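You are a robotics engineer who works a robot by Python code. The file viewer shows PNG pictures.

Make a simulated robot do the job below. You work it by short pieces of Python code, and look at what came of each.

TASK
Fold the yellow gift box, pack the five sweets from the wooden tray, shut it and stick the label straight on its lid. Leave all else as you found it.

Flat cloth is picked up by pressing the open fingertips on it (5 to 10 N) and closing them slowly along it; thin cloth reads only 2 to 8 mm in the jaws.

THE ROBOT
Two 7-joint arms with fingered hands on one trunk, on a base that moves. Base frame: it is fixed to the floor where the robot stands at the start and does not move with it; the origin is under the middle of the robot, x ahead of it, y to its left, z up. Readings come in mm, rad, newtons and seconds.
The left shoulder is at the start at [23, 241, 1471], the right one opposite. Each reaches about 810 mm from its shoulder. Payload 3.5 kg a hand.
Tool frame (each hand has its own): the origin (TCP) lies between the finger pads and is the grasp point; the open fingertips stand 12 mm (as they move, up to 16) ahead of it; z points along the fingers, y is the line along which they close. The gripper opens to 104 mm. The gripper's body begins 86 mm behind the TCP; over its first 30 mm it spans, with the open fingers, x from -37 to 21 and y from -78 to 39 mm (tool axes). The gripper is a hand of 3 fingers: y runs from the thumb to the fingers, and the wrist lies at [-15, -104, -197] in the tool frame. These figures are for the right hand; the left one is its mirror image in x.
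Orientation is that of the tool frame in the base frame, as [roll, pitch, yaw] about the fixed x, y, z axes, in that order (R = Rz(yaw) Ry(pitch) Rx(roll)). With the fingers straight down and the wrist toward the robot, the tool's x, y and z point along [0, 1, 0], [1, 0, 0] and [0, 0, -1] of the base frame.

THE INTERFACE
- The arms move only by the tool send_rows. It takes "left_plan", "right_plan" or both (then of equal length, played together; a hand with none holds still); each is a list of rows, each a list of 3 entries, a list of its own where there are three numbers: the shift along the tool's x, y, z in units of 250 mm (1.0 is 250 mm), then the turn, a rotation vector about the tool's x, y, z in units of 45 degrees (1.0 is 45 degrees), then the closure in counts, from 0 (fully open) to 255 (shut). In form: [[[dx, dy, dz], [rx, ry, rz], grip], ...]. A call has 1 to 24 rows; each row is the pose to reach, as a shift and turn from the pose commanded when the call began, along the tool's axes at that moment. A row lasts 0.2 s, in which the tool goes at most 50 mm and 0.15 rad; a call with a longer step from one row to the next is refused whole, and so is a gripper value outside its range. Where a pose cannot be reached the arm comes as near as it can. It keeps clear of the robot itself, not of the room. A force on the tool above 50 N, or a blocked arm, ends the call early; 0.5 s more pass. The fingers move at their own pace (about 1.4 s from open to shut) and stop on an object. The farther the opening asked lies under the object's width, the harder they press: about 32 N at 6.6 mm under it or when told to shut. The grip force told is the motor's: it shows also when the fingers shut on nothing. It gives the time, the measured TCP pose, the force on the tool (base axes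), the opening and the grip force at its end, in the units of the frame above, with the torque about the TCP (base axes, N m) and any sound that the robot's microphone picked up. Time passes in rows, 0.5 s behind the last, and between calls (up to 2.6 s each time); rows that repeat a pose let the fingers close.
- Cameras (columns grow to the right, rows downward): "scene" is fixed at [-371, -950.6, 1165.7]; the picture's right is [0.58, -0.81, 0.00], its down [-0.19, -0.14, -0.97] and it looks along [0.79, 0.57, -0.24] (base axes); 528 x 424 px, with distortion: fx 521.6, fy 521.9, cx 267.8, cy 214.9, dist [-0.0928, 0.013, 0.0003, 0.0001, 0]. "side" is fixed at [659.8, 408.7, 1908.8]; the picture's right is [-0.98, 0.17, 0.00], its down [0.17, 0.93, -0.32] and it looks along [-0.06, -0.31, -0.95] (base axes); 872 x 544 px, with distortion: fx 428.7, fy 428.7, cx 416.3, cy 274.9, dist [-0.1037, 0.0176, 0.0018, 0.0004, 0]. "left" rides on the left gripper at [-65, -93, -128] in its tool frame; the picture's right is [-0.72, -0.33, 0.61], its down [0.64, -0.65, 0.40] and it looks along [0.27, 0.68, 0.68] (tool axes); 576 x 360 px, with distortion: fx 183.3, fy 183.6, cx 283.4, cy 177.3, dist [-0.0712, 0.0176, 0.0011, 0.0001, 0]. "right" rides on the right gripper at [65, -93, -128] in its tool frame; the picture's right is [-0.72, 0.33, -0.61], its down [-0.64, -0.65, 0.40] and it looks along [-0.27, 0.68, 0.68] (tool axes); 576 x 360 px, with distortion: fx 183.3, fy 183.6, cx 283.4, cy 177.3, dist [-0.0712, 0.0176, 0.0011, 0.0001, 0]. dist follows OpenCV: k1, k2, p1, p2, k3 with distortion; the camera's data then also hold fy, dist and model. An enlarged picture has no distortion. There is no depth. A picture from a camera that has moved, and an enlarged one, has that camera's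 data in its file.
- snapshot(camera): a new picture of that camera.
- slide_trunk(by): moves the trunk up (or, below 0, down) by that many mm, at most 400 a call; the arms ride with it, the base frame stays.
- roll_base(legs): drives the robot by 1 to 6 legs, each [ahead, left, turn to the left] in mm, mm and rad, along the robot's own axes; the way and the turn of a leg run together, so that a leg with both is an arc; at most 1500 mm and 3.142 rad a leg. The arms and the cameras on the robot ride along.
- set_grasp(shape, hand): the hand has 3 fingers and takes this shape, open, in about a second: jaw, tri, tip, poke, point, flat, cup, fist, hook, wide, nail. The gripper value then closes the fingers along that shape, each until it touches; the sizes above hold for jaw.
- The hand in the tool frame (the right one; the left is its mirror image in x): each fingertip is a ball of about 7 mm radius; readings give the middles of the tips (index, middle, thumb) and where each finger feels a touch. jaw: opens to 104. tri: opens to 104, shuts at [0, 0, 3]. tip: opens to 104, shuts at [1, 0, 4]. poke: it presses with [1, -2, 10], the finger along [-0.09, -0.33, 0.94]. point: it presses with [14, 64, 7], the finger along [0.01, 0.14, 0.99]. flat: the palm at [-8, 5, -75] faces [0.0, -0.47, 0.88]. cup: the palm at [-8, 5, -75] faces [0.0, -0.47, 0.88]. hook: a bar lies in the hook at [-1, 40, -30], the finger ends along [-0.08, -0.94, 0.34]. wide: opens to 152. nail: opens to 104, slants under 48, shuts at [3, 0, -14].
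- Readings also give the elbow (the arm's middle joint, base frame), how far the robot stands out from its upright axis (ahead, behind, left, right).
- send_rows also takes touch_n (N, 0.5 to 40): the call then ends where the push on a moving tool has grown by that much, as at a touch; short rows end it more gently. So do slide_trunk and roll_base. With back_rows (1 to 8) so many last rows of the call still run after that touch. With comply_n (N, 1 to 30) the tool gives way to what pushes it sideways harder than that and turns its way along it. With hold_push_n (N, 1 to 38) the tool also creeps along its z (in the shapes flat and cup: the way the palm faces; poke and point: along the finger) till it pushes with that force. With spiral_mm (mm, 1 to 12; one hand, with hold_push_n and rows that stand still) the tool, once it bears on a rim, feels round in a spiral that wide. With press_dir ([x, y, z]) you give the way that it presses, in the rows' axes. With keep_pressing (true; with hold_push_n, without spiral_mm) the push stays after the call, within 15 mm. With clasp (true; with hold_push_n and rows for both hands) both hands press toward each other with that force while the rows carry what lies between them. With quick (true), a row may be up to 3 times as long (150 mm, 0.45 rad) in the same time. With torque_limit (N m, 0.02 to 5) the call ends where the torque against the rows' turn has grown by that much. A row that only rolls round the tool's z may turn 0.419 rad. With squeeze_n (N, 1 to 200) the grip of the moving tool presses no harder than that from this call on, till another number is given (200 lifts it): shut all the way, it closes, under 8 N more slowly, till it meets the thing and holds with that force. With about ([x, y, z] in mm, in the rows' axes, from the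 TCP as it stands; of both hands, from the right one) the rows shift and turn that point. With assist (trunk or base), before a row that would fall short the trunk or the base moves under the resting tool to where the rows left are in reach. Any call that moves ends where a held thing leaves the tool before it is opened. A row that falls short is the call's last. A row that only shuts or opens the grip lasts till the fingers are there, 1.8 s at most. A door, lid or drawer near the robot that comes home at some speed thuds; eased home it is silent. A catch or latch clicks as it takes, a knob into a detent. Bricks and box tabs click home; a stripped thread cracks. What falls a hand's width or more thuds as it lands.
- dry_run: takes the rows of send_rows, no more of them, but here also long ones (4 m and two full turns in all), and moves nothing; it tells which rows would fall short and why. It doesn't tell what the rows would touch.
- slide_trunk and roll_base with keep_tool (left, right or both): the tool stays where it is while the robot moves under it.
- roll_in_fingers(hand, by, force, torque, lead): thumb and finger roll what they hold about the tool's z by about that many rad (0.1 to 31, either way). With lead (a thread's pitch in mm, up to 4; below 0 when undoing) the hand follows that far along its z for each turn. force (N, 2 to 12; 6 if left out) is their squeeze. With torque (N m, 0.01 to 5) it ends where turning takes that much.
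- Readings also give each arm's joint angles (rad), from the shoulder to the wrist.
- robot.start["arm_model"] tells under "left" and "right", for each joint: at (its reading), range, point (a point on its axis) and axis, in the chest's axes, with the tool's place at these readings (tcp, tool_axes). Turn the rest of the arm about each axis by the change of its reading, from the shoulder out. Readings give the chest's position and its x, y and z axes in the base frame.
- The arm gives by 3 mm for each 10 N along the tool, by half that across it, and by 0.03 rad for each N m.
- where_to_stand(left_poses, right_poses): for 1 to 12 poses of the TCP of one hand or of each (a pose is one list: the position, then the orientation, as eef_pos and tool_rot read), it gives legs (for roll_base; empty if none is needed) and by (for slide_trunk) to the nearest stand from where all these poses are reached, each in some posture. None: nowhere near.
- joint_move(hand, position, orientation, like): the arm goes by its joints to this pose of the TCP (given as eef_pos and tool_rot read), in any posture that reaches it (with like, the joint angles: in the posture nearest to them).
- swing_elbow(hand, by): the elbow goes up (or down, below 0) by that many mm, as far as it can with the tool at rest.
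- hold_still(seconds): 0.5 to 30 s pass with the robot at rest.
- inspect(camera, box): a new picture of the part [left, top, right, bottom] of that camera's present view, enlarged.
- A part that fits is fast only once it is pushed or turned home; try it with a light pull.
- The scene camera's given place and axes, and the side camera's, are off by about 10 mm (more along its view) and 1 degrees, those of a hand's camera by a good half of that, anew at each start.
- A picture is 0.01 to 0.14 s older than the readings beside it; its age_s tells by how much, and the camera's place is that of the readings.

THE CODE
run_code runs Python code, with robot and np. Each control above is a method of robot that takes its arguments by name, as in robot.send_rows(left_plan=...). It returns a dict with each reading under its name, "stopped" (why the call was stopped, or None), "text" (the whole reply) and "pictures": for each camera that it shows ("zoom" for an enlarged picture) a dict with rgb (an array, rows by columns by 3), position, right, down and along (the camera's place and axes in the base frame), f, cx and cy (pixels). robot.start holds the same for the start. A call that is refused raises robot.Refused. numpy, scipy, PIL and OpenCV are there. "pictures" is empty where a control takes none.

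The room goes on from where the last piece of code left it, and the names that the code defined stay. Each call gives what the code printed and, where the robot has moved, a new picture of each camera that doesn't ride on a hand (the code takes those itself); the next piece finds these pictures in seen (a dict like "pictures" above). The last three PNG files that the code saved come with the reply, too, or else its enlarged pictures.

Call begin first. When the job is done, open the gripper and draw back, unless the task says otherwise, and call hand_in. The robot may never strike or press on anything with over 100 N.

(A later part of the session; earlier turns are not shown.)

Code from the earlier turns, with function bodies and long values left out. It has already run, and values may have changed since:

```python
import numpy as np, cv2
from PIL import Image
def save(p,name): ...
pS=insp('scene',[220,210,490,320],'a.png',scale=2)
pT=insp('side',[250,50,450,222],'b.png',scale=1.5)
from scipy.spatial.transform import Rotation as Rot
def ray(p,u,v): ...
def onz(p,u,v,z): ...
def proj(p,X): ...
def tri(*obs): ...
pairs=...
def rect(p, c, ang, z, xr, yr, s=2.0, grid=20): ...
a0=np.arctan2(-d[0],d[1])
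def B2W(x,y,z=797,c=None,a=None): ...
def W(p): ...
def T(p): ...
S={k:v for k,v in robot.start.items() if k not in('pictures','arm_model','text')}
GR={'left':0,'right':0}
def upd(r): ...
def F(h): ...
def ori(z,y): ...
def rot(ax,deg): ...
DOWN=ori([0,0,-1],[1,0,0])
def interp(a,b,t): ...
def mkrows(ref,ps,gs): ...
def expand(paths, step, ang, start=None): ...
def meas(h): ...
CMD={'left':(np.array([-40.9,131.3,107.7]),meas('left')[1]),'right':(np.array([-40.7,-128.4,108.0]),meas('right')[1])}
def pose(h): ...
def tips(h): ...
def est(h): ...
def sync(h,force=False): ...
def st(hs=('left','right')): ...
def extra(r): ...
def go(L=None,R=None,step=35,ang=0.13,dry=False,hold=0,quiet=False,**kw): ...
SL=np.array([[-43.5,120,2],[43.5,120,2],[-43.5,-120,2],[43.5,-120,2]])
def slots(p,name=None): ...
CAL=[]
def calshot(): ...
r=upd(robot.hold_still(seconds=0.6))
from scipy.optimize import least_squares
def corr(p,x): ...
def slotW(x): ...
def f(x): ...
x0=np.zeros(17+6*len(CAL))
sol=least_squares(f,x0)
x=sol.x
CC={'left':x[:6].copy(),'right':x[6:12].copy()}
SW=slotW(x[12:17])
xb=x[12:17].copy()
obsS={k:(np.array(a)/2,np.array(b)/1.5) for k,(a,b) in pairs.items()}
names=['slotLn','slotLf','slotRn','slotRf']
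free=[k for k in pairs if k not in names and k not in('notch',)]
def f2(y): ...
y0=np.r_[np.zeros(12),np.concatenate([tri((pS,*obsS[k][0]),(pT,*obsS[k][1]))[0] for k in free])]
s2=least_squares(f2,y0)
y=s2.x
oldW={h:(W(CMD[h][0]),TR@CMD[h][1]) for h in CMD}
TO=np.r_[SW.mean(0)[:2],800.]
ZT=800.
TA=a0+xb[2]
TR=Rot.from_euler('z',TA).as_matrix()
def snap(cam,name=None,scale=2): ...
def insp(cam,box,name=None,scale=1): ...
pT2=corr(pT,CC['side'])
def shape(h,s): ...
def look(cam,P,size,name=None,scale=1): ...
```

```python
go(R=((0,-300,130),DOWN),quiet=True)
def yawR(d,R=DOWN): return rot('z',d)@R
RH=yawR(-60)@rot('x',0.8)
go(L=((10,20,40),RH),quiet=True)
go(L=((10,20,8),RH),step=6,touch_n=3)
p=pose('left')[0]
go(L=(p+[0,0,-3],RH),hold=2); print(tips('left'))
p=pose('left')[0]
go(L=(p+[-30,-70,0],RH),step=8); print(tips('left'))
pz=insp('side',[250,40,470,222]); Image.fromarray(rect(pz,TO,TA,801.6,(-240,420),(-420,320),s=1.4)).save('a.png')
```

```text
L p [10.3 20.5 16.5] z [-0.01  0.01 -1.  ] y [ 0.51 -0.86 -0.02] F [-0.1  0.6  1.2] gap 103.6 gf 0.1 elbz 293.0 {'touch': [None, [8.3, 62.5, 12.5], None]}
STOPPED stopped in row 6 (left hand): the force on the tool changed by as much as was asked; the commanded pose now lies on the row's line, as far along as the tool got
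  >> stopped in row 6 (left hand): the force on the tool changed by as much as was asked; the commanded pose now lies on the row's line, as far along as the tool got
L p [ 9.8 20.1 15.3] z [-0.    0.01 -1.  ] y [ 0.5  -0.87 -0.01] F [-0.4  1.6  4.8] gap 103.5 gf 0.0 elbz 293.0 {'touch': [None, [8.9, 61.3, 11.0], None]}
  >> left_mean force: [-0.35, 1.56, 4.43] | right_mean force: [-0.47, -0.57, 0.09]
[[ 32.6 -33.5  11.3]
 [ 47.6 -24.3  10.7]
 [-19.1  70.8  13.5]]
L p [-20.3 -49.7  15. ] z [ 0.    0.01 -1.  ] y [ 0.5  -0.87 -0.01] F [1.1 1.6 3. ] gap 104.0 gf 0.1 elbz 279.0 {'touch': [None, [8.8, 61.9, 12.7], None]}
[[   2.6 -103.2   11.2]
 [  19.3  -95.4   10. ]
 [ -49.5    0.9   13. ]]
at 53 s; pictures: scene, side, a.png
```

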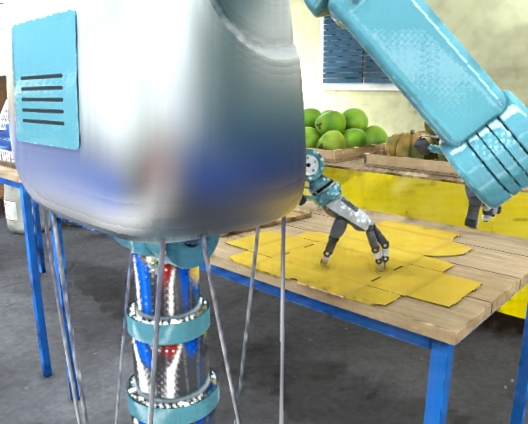

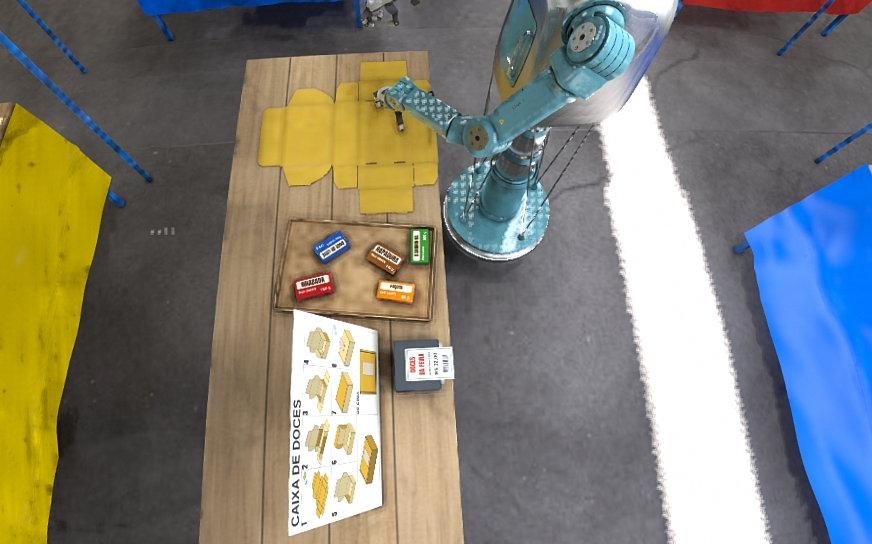

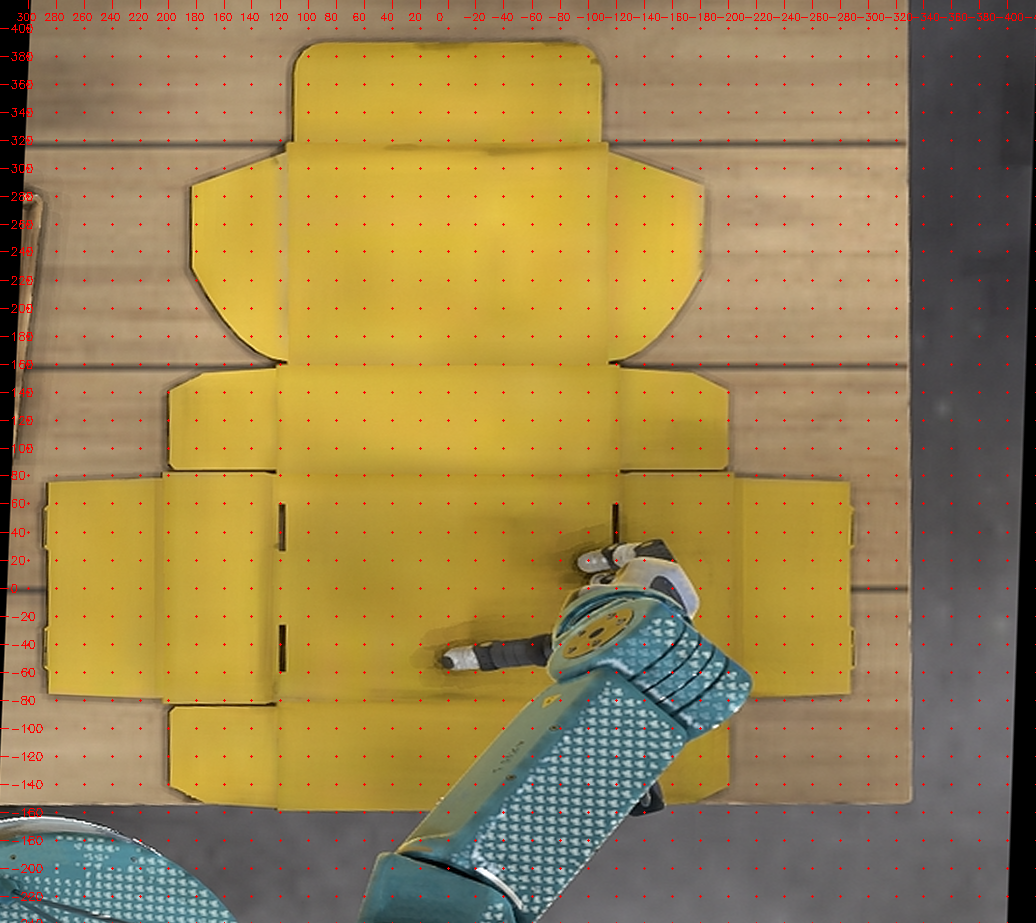

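```python
go(L=((-20,100,130),RH),quiet=True)
# right hand side-on to the scene camera
Rv=yawR(-50)
go(R=((60,-260,110),yawR(-20)),quiet=True)
ims=[]
for s in ['jaw','tip','poke','point','flat','hook']:
    shape('right',s); print(s,S['right_fingertips'])
    p=look('scene',(55,-260,150),260); ims.append(p['rgb'][:420,:520])
ims=[cv2.resize(i,(520,420)) for i in ims]
Image.fromarray(np.vstack([np.hstack(ims[:3]),np.hstack(ims[3:])])).save('a.png'); st()
```

```text
jaw [[4.4, 55.9, 4.6], [-11.6, 50.6, 4.5], [1.3, -57.8, 1.5]]
tip [[0.1, 57.9, 1.5], [-9.4, -3.0, -44.9], [-0.8, -58.7, 2.7]]
poke [[1.7, 2.3, 4.3], [-10.0, -3.7, -45.3], [13.0, 0.3, -35.6]]
point [[13.1, 59.8, 2.4], [-9.9, -6.8, -54.9], [18.9, 32.6, -26.1]]
flat [[10.5, 92.3, -20.3], [-11.8, 99.3, -12.4], [40.8, 56.4, -47.7]]
hook [[8.7, 35.1, -15.3], [-11.4, 40.2, -7.6], [48.3, 49.9, -44.2]]
L p [-19.3  99.9 129.2] z [-0.01  0.02 -1.  ] y [ 0.5  -0.87 -0.02] F [ 0.9  0.5 -0.5] gap 103.7 gf 0.0 elbz 318.0 
R p [  59.9 -261.8  112.7] z [ 0. -0. -1.] y [ 0.94 -0.34  0.  ] F [ 1.1 -0.5  0.1] gap 40.1 gf 0.0 elbz 281.0
at 62 s; pictures: scene, side, a.png
```

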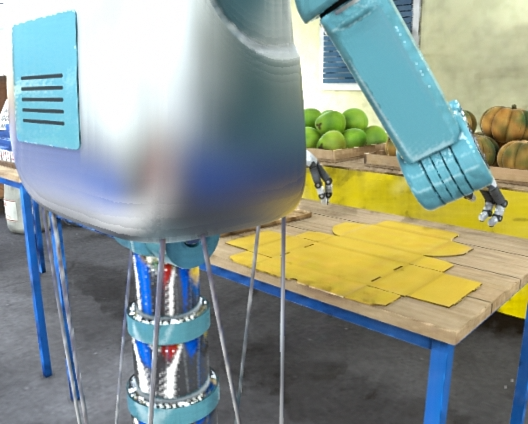

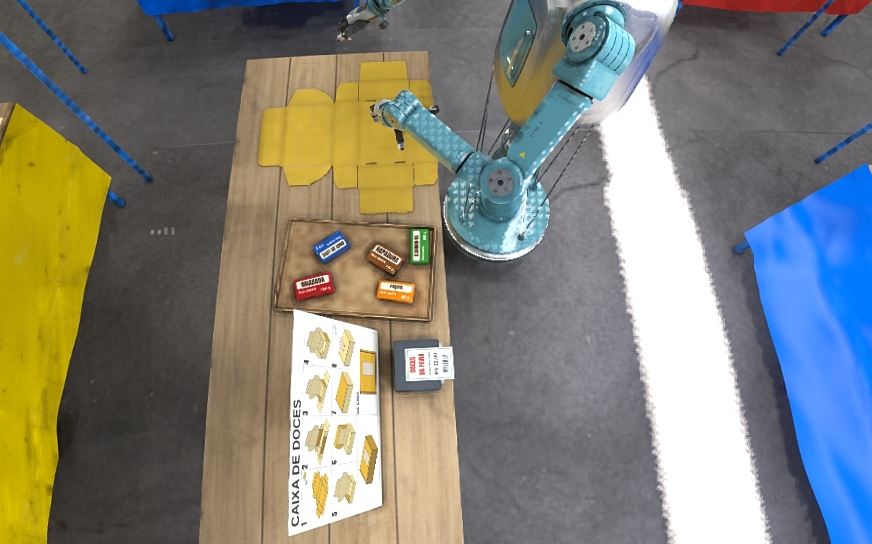

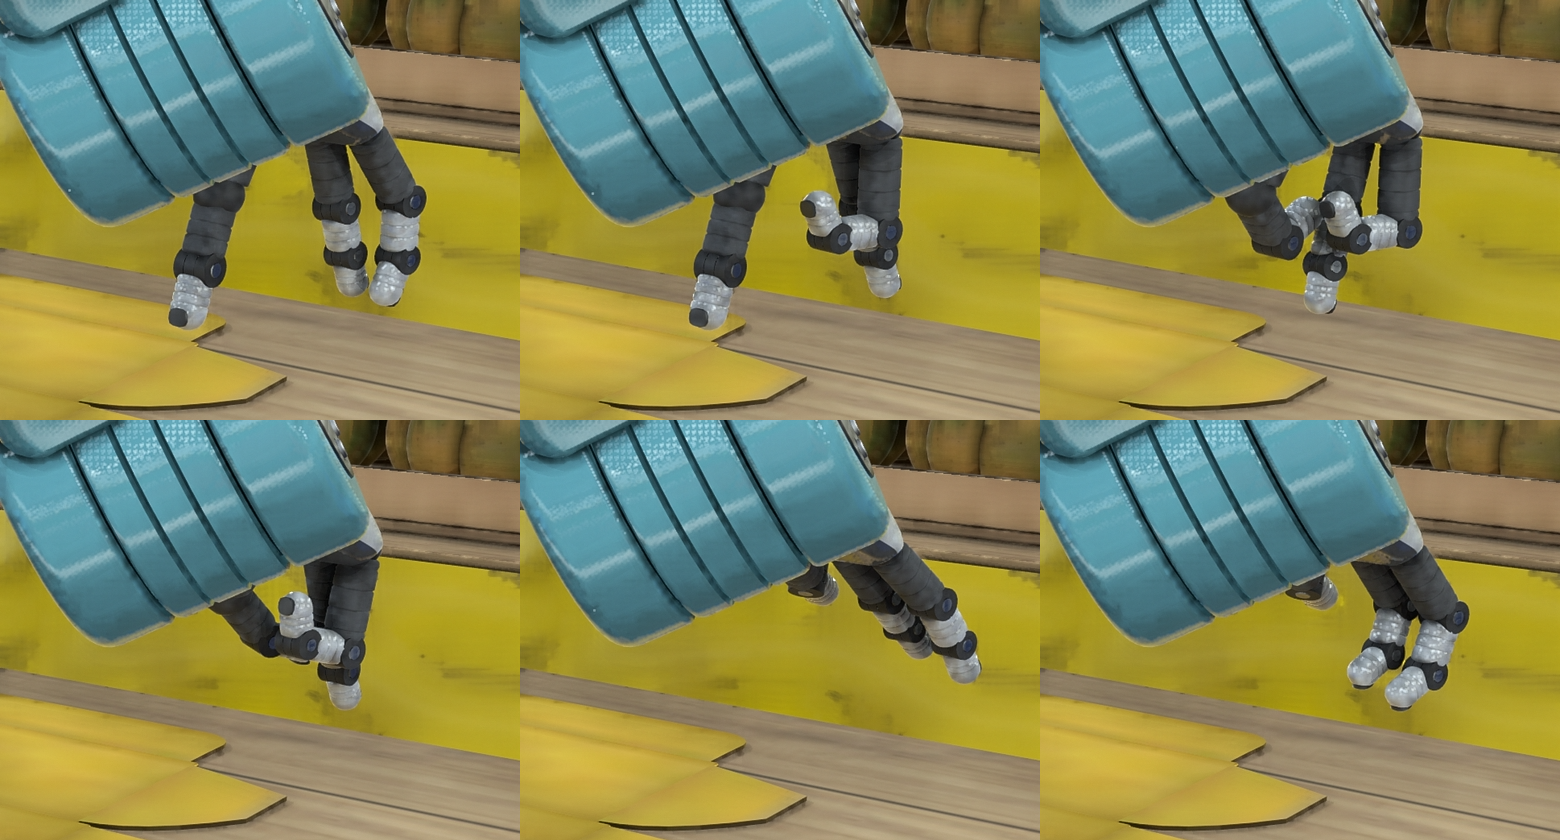

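```python
shape('left','flat'); upd(robot.hold_still(seconds=1)); print(S['left_fingertips'],S['right_fingertips'])
def at(P,R,tip): return np.array(P,float)-R@np.array(tip,float)
RH=yawR(-50)
tp=np.mean(S['left_fingertips'][:2],0)
go(L=(at((60,10,40),RH,tp),RH),quiet=True)
go(L=(at((60,10,2),RH,tp),RH),step=6,touch_n=3)
p=pose('left')[0]
go(L=(p+[0,0,-4],RH),hold=2); print(tips('left'))
p=pose('left')[0]
go(L=(p+[-10,-20,0],RH),step=5); print(tips('left'))
def top(name='a.png',z=1.6,xr=(-240,420),yr=(-460,320),s=1.3):
    pz=insp('side',[245,10,480,230]); Image.fromarray(rect(pz,TO,TA,ZT+z,xr,yr,s=s)).save(name); return pz
top()
```

```text
[[-11.3, 93.2, -20.7], [10.9, 105.9, -20.2], [-41.9, 55.7, -46.6]] [[8.5, 33.5, -17.6], [-11.1, 37.0, -9.4], [49.3, 48.8, -41.4]]
L p [ -4.4  85.6 -11.1] z [ 0. -0. -1.] y [ 0.64 -0.77  0.  ] F [ 0.6 -0.5  0.7] gap 0.0 gf 0.1 elbz 281.0 {'touch': [None, [10.4, 106.4, -14.9], None]}
STOPPED stopped in row 7 (left hand): the force on the tool changed by as much as was asked; the commanded pose now lies on the row's line, as far along as the tool got
  >> stopped in row 7 (left hand): the force on the tool changed by as much as was asked; the commanded pose now lies on the row's line, as far along as the tool got
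L p [ -2.8  85.2 -14.8] z [ 0.01 -0.01 -1.  ] y [ 0.64 -0.77  0.01] F [-0.3 -0.3  3.8] gap 0.0 gf 0.0 elbz 280.0 {'touch': [None, [11.4, 107.8, -15.5], None]}
  >> left_mean force: [-0.73, 0.66, 3.82] | right_mean force: [0.35, 0.14, -0.25]
[[49.6  5.4  9. ]
 [73.9  9.7  7.6]
 [ 3.  16.8 32.9]]
L p [-12.   65.1 -12.1] z [ 0.02 -0.02 -1.  ] y [ 0.65 -0.76  0.02] F [1.2 2.7 6.2] gap 0.0 gf 0.1 elbz 271.0 {'touch': [None, [11.9, 103.3, -11.5], None]}
[[ 40.6 -12.7  12.5]
 [ 64.2  -6.    7.6]
 [ -5.8  -2.9  36.1]]
at 71 s; pictures: scene, side, a.png
```

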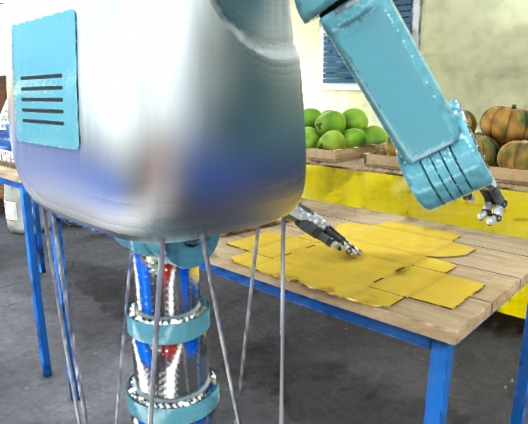

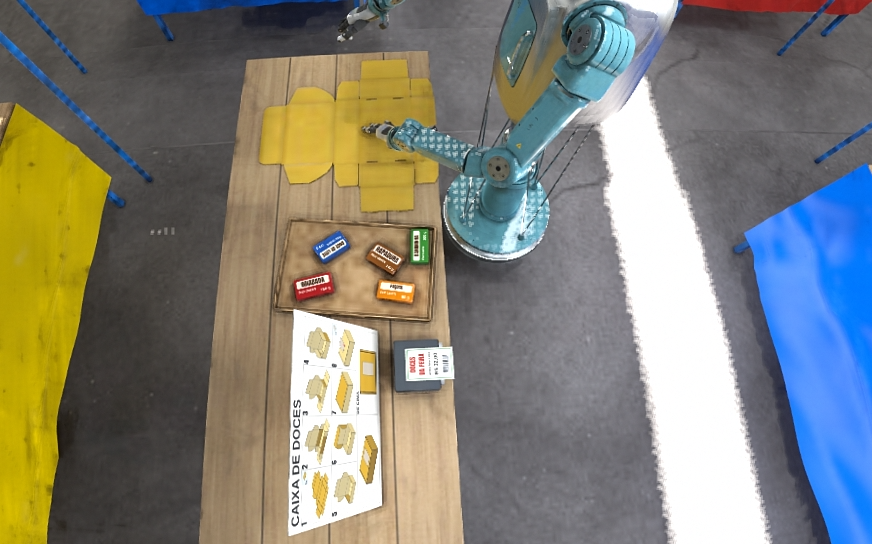

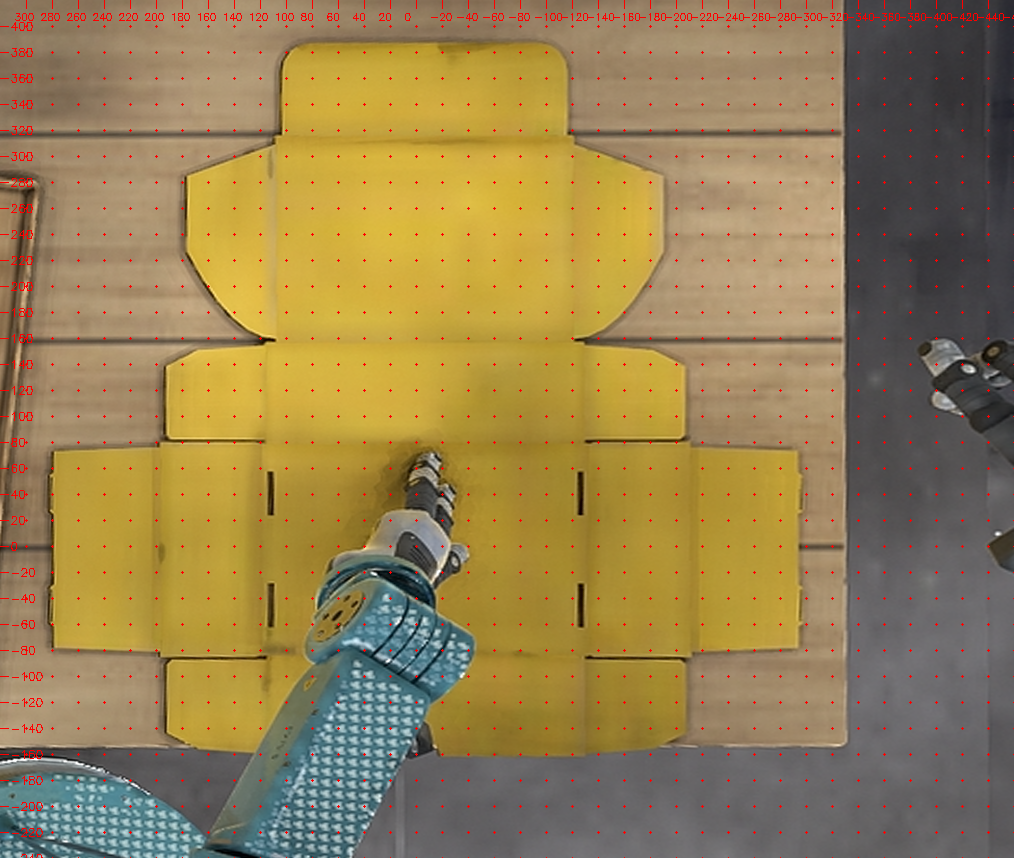

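```python
p=pose('left')[0]
go(L=(p+[-20,-10,0],RH),step=5); print(tips('left'))
go(L=(p+[-35,-20,0],RH),step=5); print(tips('left'))
top()
```

```text
L p [-35.9  55.5 -13.8] z [ 0.   -0.01 -1.  ] y [ 0.65 -0.76  0.01] F [0.2 1.9 3.1] gap 0.0 gf 0.0 elbz 266.0 {'touch': [[-11.9, 95.3, -16.6], [10.9, 107.0, -17.2], None]}
[[ 16.3 -24.2   9.9]
 [ 42.1 -18.4   8.5]
 [-29.4 -13.   33.7]]
L p [-49.8  44.8 -13.6] z [ 0.01 -0.01 -1.  ] y [ 0.65 -0.76  0.01] F [ 1.5 -0.2  3.4] gap 0.0 gf 0.0 elbz 260.0 {'touch': [None, [10.3, 107.7, -14.3], None]}
[[  4.1 -36.6  12. ]
 [ 27.3 -29.9   8.5]
 [-43.1 -23.6  33.9]]
at 74 s; pictures: scene, side, a.png
```

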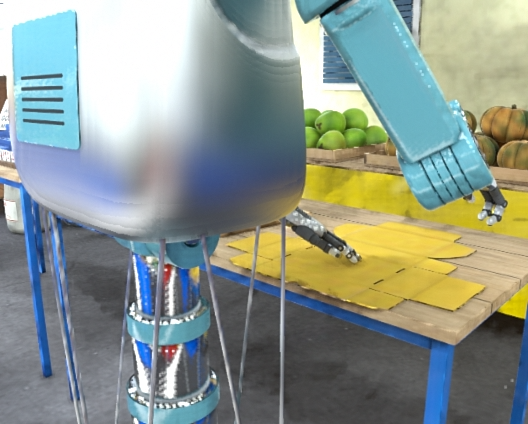

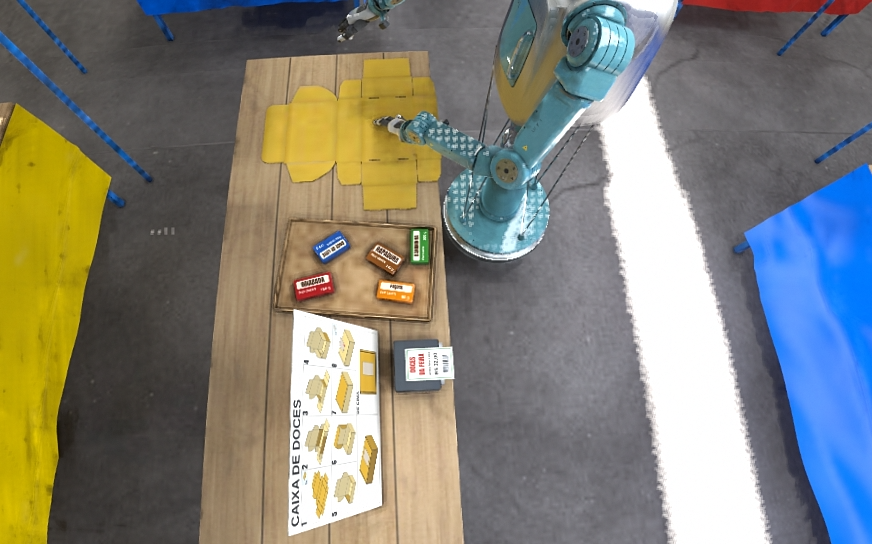

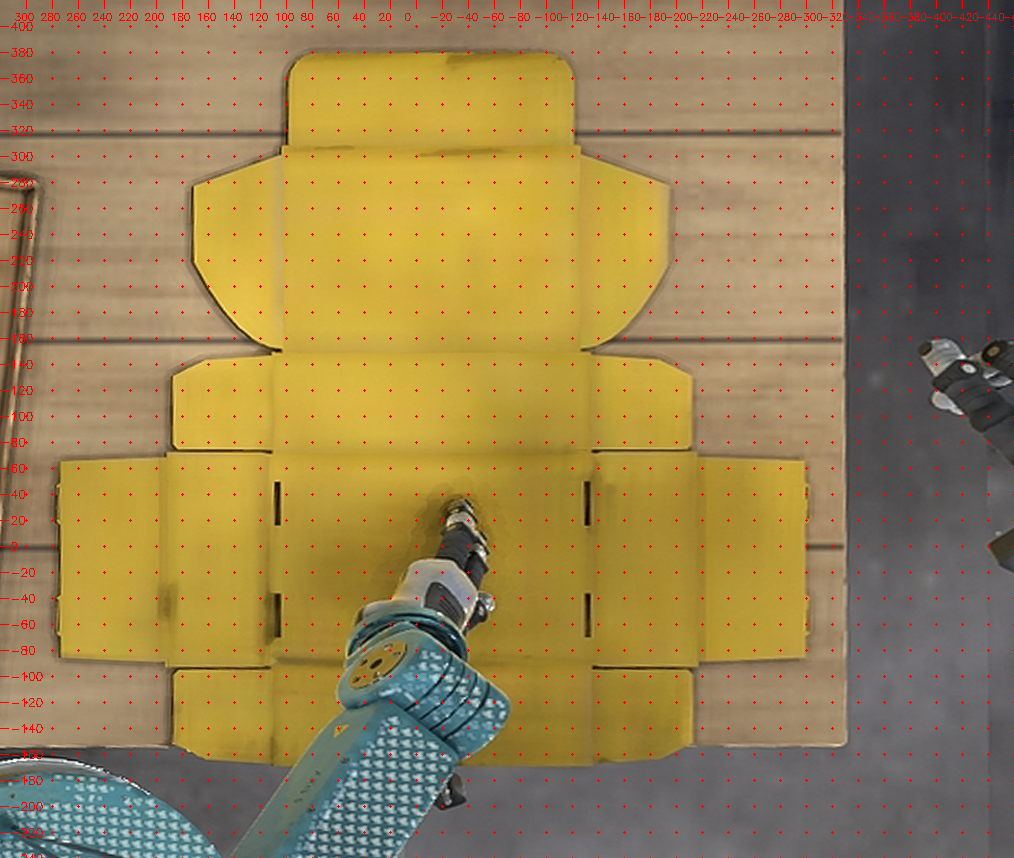

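```python
p=pose('left')[0]
go(L=(p+[0,0,15],RH),quiet=True)
go(L=(at((66,10,14),RH,tp),RH),quiet=True)
go(L=(at((66,10,-5),RH,tp),RH),step=5,hold=3); print(tips('left'))
p=pose('left')[0]
for i in range(1,4):
    go(L=(p+np.array([-8,-12,0])*i,RH),step=4); print(tips('left')[:2].ravel())
top()
```

```text
L p [  3.9  83.5 -20.5] z [ 0.03 -0.03 -1.  ] y [ 0.65 -0.76  0.04] F [-0.5  2.4 10.7] gap 96.0 gf 0.0 elbz 278.0 {'touch': [[-11.6, 96.3, -19.0], [11.1, 109.0, -17.9], None]}
  >> left_mean force: [-1.89, 2.41, 9.57] | right_mean force: [0.01, 0.23, -0.16]
[[56.9  4.3  8.3]
 [81.7  8.   6.1]
 [ 9.5 16.1 28.6]]
   resync left [ 4.5 -0.1  3.4] 0.055
L p [ -1.   74.9 -18.6] z [ 0.04 -0.03 -1.  ] y [ 0.66 -0.75  0.05] F [ 3.1  3.7 11.5] gap 96.0 gf 0.1 elbz 277.0 {'touch': [None, [16.0, 105.5, -15.9], None]}
[52.9 -3.2 11.2 80.1  6.3  7. ]
L p [-11.9  60.5 -17.9] z [ 0.02 -0.02 -1.  ] y [ 0.65 -0.76  0.03] F [ 2.   6.4 17. ] gap 0.0 gf 0.1 elbz 274.0 {'touch': [[-11.8, 96.3, -19.0], [9.8, 107.4, -18.0], None]}
[ 41.2 -20.4  10.3  65.5 -14.5   7.6]
L p [-18.3  49.3 -18.7] z [ 0.02 -0.02 -1.  ] y [ 0.65 -0.76  0.03] F [ 3.7  7.1 18.5] gap 95.9 gf 0.1 elbz 270.0 {'touch': [None, [11.4, 107.0, -16.8], None]}
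[ 35.  -30.    8.8  59.4 -24.6   3.9]
at 82 s; pictures: scene, side, a.png
```

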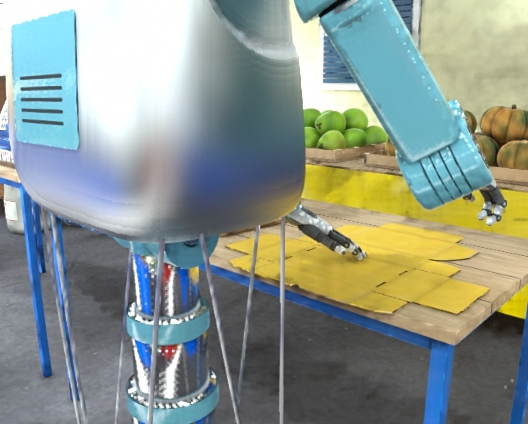

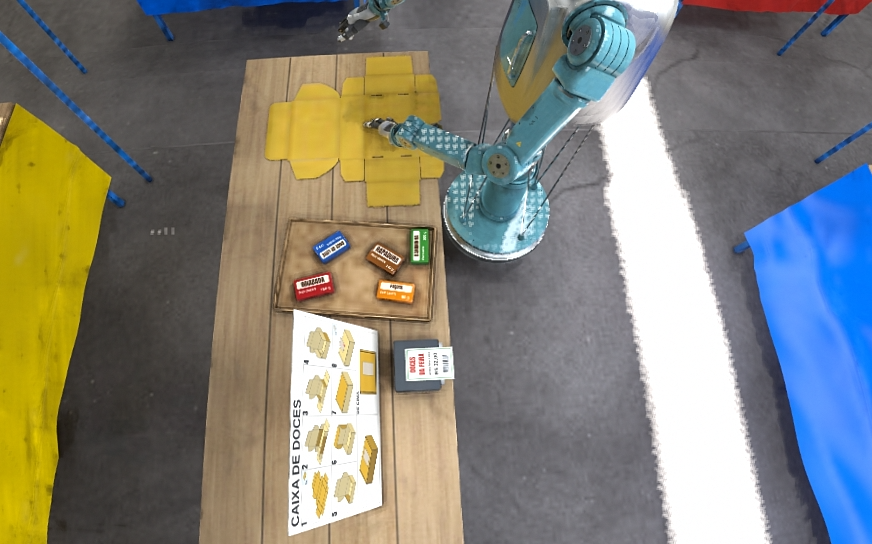

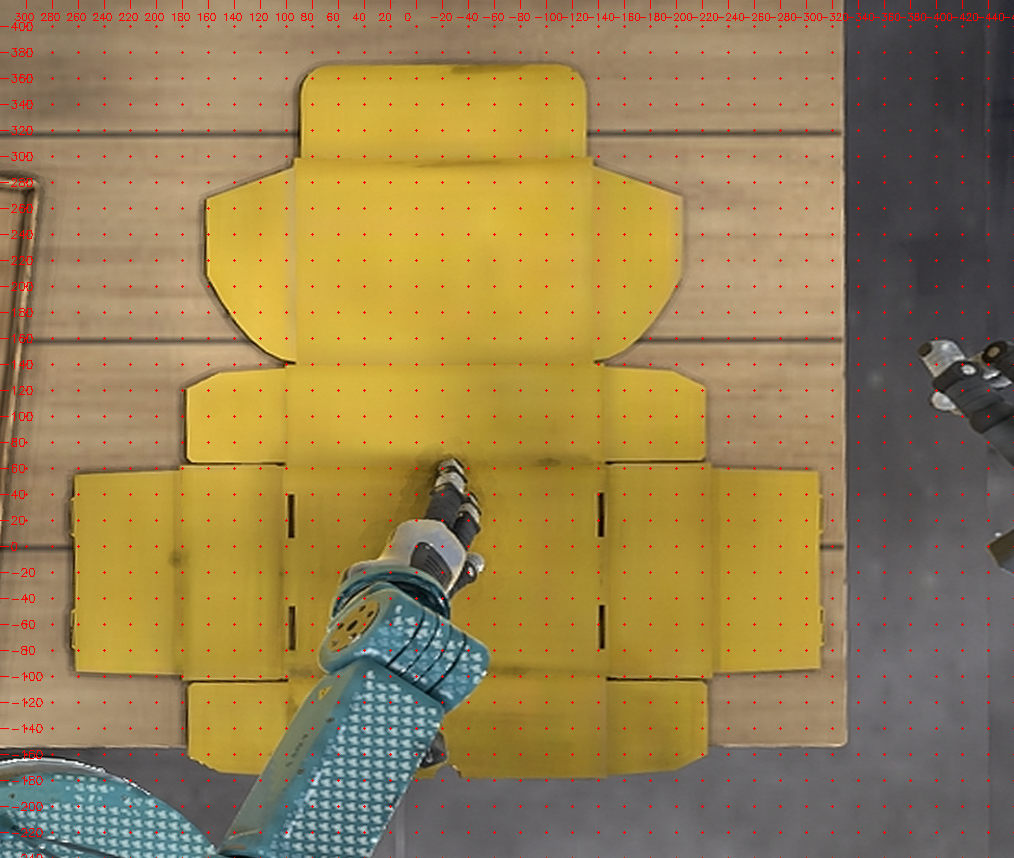

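```python
def sync(h,force=False):
    e=est(h); c=CMD[h]; f=np.linalg.norm(F(h))
    d=np.linalg.norm(e[0]-c[0]); da=Rot.from_matrix(c[1].T@e[1]).magnitude()
    if force:
        CMD[h]=(e[0], e[1] if da>0.015+0.004*f else c[1])
    elif d>4.5+0.4*f or da>0.04+0.005*f:
        print('   resync',h,(e[0]-c[0]).round(1),round(da,3)); CMD[h]=e
    elif f<2: CMD[h]=interp(c,e,0.25)
BX=dict(x=-19.,y=-23.,yaw=0.)
ANG={k:0. for k in 'F B FL FR BL BR L R Ls Rs Li Ri lid DL DR tuck'.split()}
def Bp(p): return np.array([BX['x'],BX['y'],0])+rot('z',BX['yaw'])@np.array(p,float)
def BR(R): return rot('z',BX['yaw'])@R
def Bi(p): return rot('z',-BX['yaw'])@(np.array(p,float)-[BX['x'],BX['y'],0])
PAN={'base':(None,None,None,[(-82,-125),(82,-125),(82,125),(-82,125)]),
'F':('base',(-82,0),(0,1,0),[(-82,-122.5),(-159,-122.5),(-159,-11),(-149,0),(-159,11),(-159,122.5),(-82,122.5)]),
'B':('base',(82,0),(0,-1,0),[(82,-122.5),(160,-122.5),(160,122.5),(82,122.5)]),
'lid':('B',(160,0),(0,-1,0),[(160,-115),(318,-115),(318,115),(160,115)]),
'tuck':('lid',(318,0),(0,-1,0),[(318,-110),(375,-110),(386,-104),(390,-93),(390,93),(386,104),(375,110),(318,110)])}
for n,s in(('L',1),('R',-1)):
    PAN['F'+n]=('F',(0,122.5*s),(s,0,0),[(-85,122.5*s),(-85,200*s),(-141,200*s),(-153,174*s),(-157,122.5*s)])
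    PAN['B'+n]=('B',(0,122.5*s),(s,0,0),[(85,122.5*s),(85,200*s),(141,200*s),(153,174*s),(157,122.5*s)])
    PAN[n]=('base',(0,125*s),(s,0,0),[(-82.5,125*s),(-82.5,204*s),(82.5,204*s),(82.5,125*s)])
    PAN[n+'s']=(n,(0,204*s),(s,0,0),[(-79,204*s),(-79,210*s),(79,210*s),(79,204*s)])
    PAN[n+'i']=(n+'s',(0,210*s),(s,0,0),[(-78.5,210*s),(-76,286.5*s),(-58,286.5*s),(-57,290*s),(-30,290*s),(-29,286.5*s),(29,286.5*s),(30,290*s),(57,290*s),(58,286.5*s),(76,286.5*s),(78.5,210*s)])
    PAN['D'+n]=('lid',(0,115*s),(s,0,0),[(162,115*s),(168,135*s),(185,156*s),(207,172*s),(229,184*s),(287,184*s),(312,115*s)])
def xf(n,P,A=None):
    A=A or ANG; P=np.array(P,float)
    while n!='base':
        par,h,ax,_=PAN[n]; h=np.array([h[0],h[1],1.0]); P=(P-h)@rot(ax,A[n]).T+h; n=par
    return P
def poly(n,A=None): return np.array([Bp(q) for q in xf(n,[(a,b,1.0) for a,b in PAN[n][3]],A)])
def overlay(p,name,scale=1,A=None,only=None,pts=None):
    im=cv2.resize(p['rgb'],None,fx=scale,fy=scale,interpolation=cv2.INTER_CUBIC)
    polys=[poly(n,A) for n in (only or PAN)]+[np.array([Bp((sx*a,sy*119,1.6)) for a in(27,60)]) for sx in(1,-1) for sy in(1,-1)]
    for P in polys:
        for a,b in zip(P,np.roll(P,-1,0)):
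            n=max(2,int(np.linalg.norm(a-b)/4)); Q=np.array([W(a+(b-a)*t) for t in np.linspace(0,1,n)])
            c=(Q-p['position']); ok=(c@p['along'])>0.45*np.linalg.norm(c,axis=1)
            for u in (proj(p,Q[ok])+0.5)*scale-0.5 if ok.any() else []: cv2.circle(im,(int(round(u[0])),int(round(u[1]))),1,(255,0,60),-1)
    Image.fromarray(im).save(name)
CMD['left']=(CMD['left'][0],RH)
r=upd(robot.send_rows(left_plan=[[[0,0,-0.1],[0,0,0],0],[[0,0,-0.22],[0,0,0],0],[[0,0,-0.36],[0,0,0],0]])); CMD['left']=meas('left')
shape('left','jaw'); shape('right','flat')
RHo=yawR(-85)@rot('x',-1.3)
go(L=(Bp((15,15,50)),RHo),quiet=True)
go(L=(Bp((15,15,8)),RHo),step=6,touch_n=3)
go(L=(pose('left')[0]+[0,0,-4],None),hold=2); print(tips('left'))
TPF=np.array([-11,105,-20.])
def flatR(yaw,e): return rot('z',yaw)@rot('y',e-35)@DOWN   # e: fingers' slope below the horizontal
R0=flatR(35,0)
go(R=[((-200,-300,130),flatR(20,30)),(at((-215,-75,-15),R0,TPF),R0)],dry=True)
p=snap('left'); overlay(p,'a.png',2)
```

```text
L p [-4.3 -8.1 13.3] z [ 0.   -0.02 -1.  ] y [ 0.09 -1.    0.02] F [-0.9 -0.3  0.2] gap 101.4 gf 0.1 elbz 305.0 {'touch': [None, [7.9, 61.6, 12.0], [-0.7, -59.6, 9.1]]}
STOPPED stopped in row 8 (left hand): the force on the tool changed by as much as was asked; the commanded pose now lies on the row's line, as far along as the tool got
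  >> stopped in row 8 (left hand): the force on the tool changed by as much as was asked; the commanded pose now lies on the row's line, as far along as the tool got
L p [-4.1 -8.3 13. ] z [ 0.   -0.03 -1.  ] y [ 0.09 -1.    0.03] F [-0.5  0.5  7. ] gap 101.2 gf 0.0 elbz 305.0 {'touch': [None, [9.3, 61.8, 10.6], [0.3, -59.9, 8.6]]}
  >> left_mean force: [-0.42, 0.88, 7.01] | right_mean force: [0.48, -0.24, 0.37]
[[ -5.  -66.7  11.4]
 [ 12.9 -65.8  10.6]
 [ -9.8  51.6  10.2]]
DRY every row is in reach
right fingertips at the last pose, as now bent (base frame): [[356.0, -472.0, 785.0], [377.0, -487.0, 786.0], [303.0, -468.0, 780.0]]
at 89 s; pictures: scene, side, a.png
```

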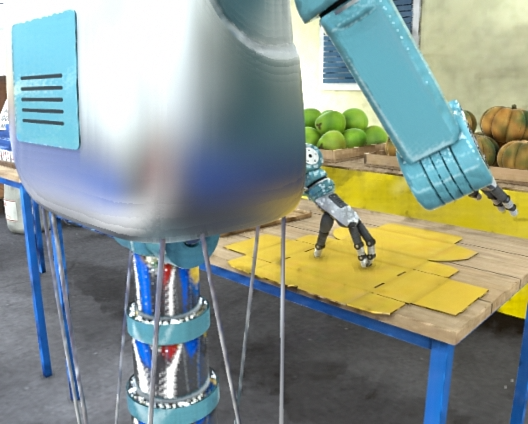

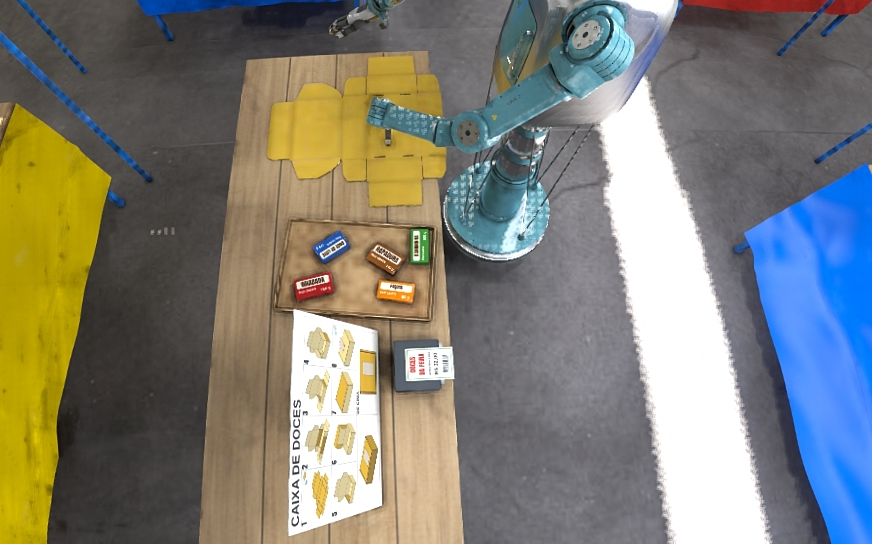

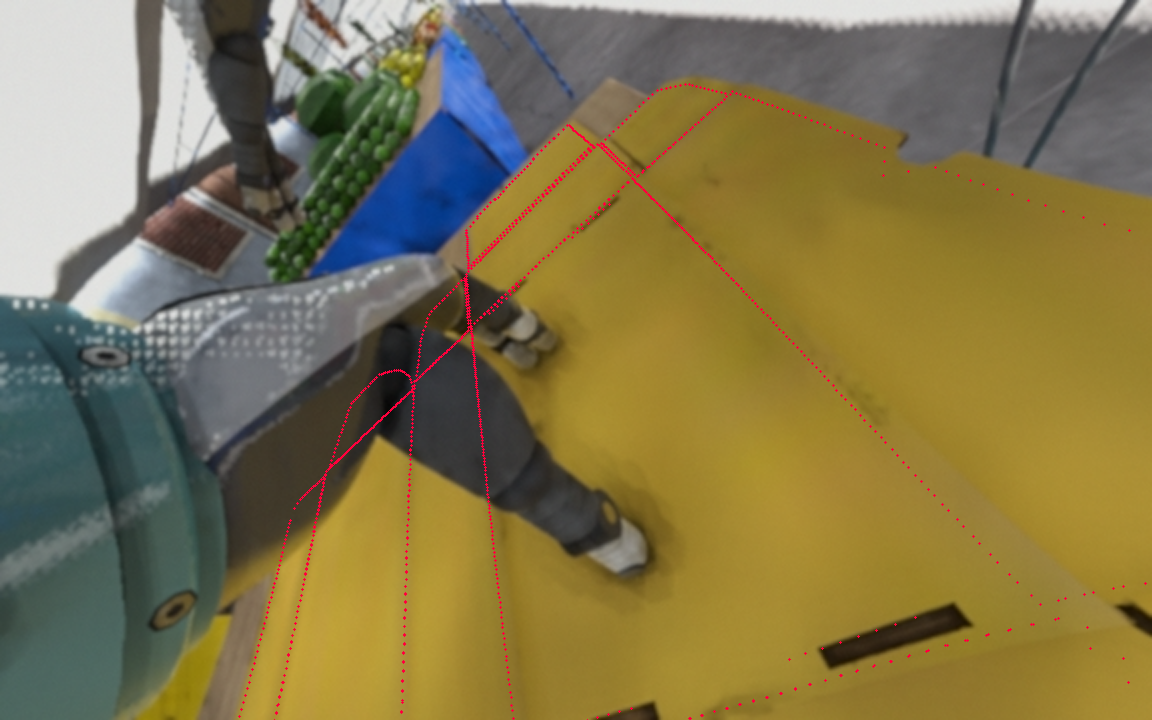

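```python
SLB=np.array([[-43,119.1,1.6],[43,119.1,1.6],[-43,-119.1,1.6],[43,-119.1,1.6]])
def findslots(p):
    res=[]
    for s in SLB:
        c=W(Bp(s))
        if (c-p['position'])@p['along']<40: continue
        im=rect(p,c,TA+np.radians(BX['yaw']),ZT+1.6,(-36,36),(-22,22),s=4,grid=0).astype(float)[:,:,0]
        bg=np.percentile(im,60); m=((im<bg*0.62)).astype(np.uint8)
        n,lab,stt,cen=cv2.connectedComponentsWithStats(m)
        k=[j for j in range(1,n) if 118<stt[j,3]<150 and stt[j,2]<40]
        if len(k)==1:
            u,v=cen[k[0]]; res.append((s,Bp(s+[36-v/4,22-u/4,0])))
    return res
def fitbox(res):
    A=np.array([r[0][:2] for r in res]);B=np.array([r[1][:2] for r in res])
    if len(res)>=2 and np.ptp(A,axis=0).max()>50:
        a=A-A.mean(0);b=B-B.mean(0); BX['yaw']=float(np.degrees(np.arctan2((a[:,0]*b[:,1]-a[:,1]*b[:,0]).sum(),(a*b).sum())))
    Rm=rot('z',BX['yaw'])[:2,:2]; t=B.mean(0)-Rm@A.mean(0); BX['x'],BX['y']=float(t[0]),float(t[1])
    print('box',{k:round(v,1) for k,v in BX.items()},len(res),'res',np.abs(A@Rm.T+t-B).max().round(1))
def locate(cams=('side',)):
    res=[]
    for c in cams:
        p=look(c,Bp((0,0,0)),520) if c in('side','scene') else snap(c)
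        res+=findslots(p)
    if res: fitbox(res)
    else: print('no slots seen')
locate(); locate(('left',)); locate(('scene',)); locate(('side','left'))
go(R=[((-200,-300,130),flatR(20,30)),(at((-225,-100,20),R0,TPF),R0),(at((-215,-85,-15),R0,TPF),R0)])
print(tips('right'))
p=look('scene',Bp((-100,-60,20)),420); overlay(p,'a.png',2)
```

```text
box {'x': -25.8, 'y': -22.9, 'yaw': 0.2} 4 res 0.4
box {'x': -27.6, 'y': -21.1, 'yaw': 0.2} 1 res 0.0
box {'x': -24.8, 'y': -21.6, 'yaw': 0.1} 3 res 0.7
box {'x': -26.3, 'y': -22.5, 'yaw': 0.3} 5 res 1.5
R p [-282.  -121.   -88.7] z [ 0.47  0.33 -0.82] y [0.67 0.47 0.57] F [1.1 0.1 0.4] gap 95.8 gf 0.1 elbz 262.0 
[[-236.4  -74.7  -13.5]
 [-213.8  -85.8  -11.2]
 [-289.7  -77.7  -18.5]]
at 95 s; pictures: scene, side, a.png
```

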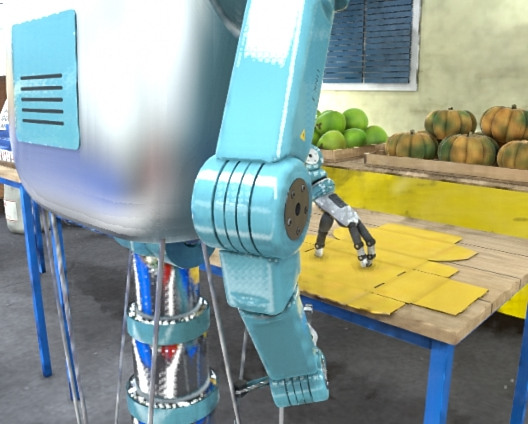

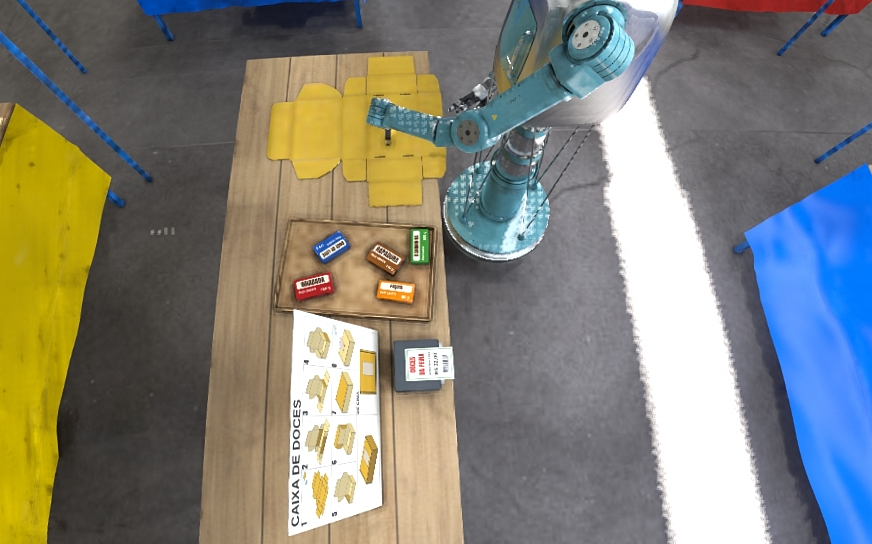

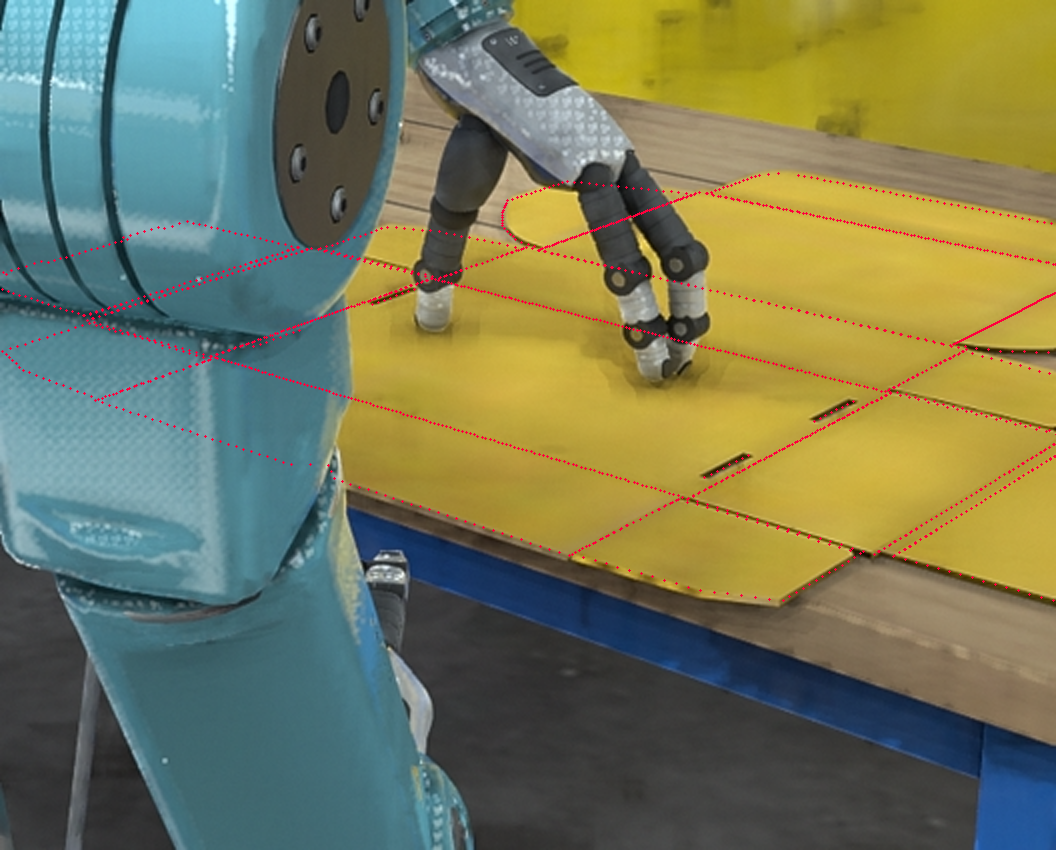

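```python
def Fball(th,rho,y,off=9):
    t=np.radians(th); return Bp((-82-rho*np.cos(t)-off*np.sin(t),y,1+rho*np.sin(t)-off*np.cos(t)))
def Fpose(th,rho=None,y=-50,off=9):
    rho=rho or np.interp(th,[0,40],[64,56]); R=flatR(35,np.clip(th*0.6,0,40)); return (at(Fball(th,rho,y,off),R,TPF),R)
go(R=Fpose(-4),step=12)
go(R=[Fpose(t) for t in range(0,31,5)],hold=3)
go(R=[Fpose(t) for t in range(35,61,5)],hold=3)
p=look('scene',Bp((-60,-80,20)),420); overlay(p,'a.png',1.6,A={**ANG,'F':60})
go(R=[Fpose(t) for t in range(65,91,5)],hold=3); st(['left'])
p=look('scene',Bp((-60,-80,20)),420); overlay(p,'b.png',1.6,A={**ANG,'F':90})
go(R=[Fpose(t) for t in range(85,29,-5)],hold=1)
p=look('scene',Bp((-60,-80,20)),420); overlay(p,'c.png',1.6,A={**ANG,'F':60})
```

```text
R p [-239.1 -108.7  -88.4] z [ 0.47  0.33 -0.82] y [0.67 0.47 0.57] F [-0.5  0.2 -1. ] gap 95.8 gf 0.1 elbz 252.0 {'touch': [None, [-10.4, 98.7, -39.0], None]}
R p [-248.  -120.3  -27.1] z [ 0.23  0.16 -0.96] y [0.78 0.55 0.28] F [-2.3 -1.9 -3.7] gap 95.8 gf 0.0 elbz 287.0 {'touch': [None, [-13.4, 94.3, -42.0], None]}
  >> left_mean force: [0.28, 0.75, 13.0] | right_mean force: [-3.4, -0.91, -3.44]
R p [-238.7 -128.    27.5] z [-0.02 -0.02 -1.  ] y [ 0.81  0.58 -0.03] F [-2.6  0.4 -3.5] gap 95.8 gf 0.2 elbz 291.0 {'touch': [None, [-14.5, 107.1, -24.1], None]}
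  >> left_mean force: [1.31, 0.78, 12.85] | right_mean force: [-3.0, -0.27, -3.83]
R p [-211.3 -127.4   45. ] z [-0.07 -0.06 -1.  ] y [ 0.81  0.58 -0.09] F [-3.2 -2.2 -2. ] gap 95.8 gf 0.1 elbz 280.0 {'touch': [None, [-14.9, 113.6, -19.4], None]}
  >> left_mean force: [3.64, -0.64, 8.91] | right_mean force: [-4.07, -0.78, -2.6]
L p [-1.5 -8.5 13.4] z [ 0.01 -0.02 -1.  ] y [ 0.09 -1.    0.02] F [4.7 0.7 8.1] gap 90.7 gf 0.0 elbz 311.0 {'touch': [None, [6.9, 63.0, 11.2], [-4.1, -61.9, 9.0]]}
R p [-247.5 -118.5  -27.9] z [ 0.24  0.17 -0.96] y [0.78 0.55 0.29] F [-0.   0.3  0.4] gap 95.8 gf 0.1 elbz 288.0
at 113 s; pictures: scene, side, a.png, b.png, c.png
```

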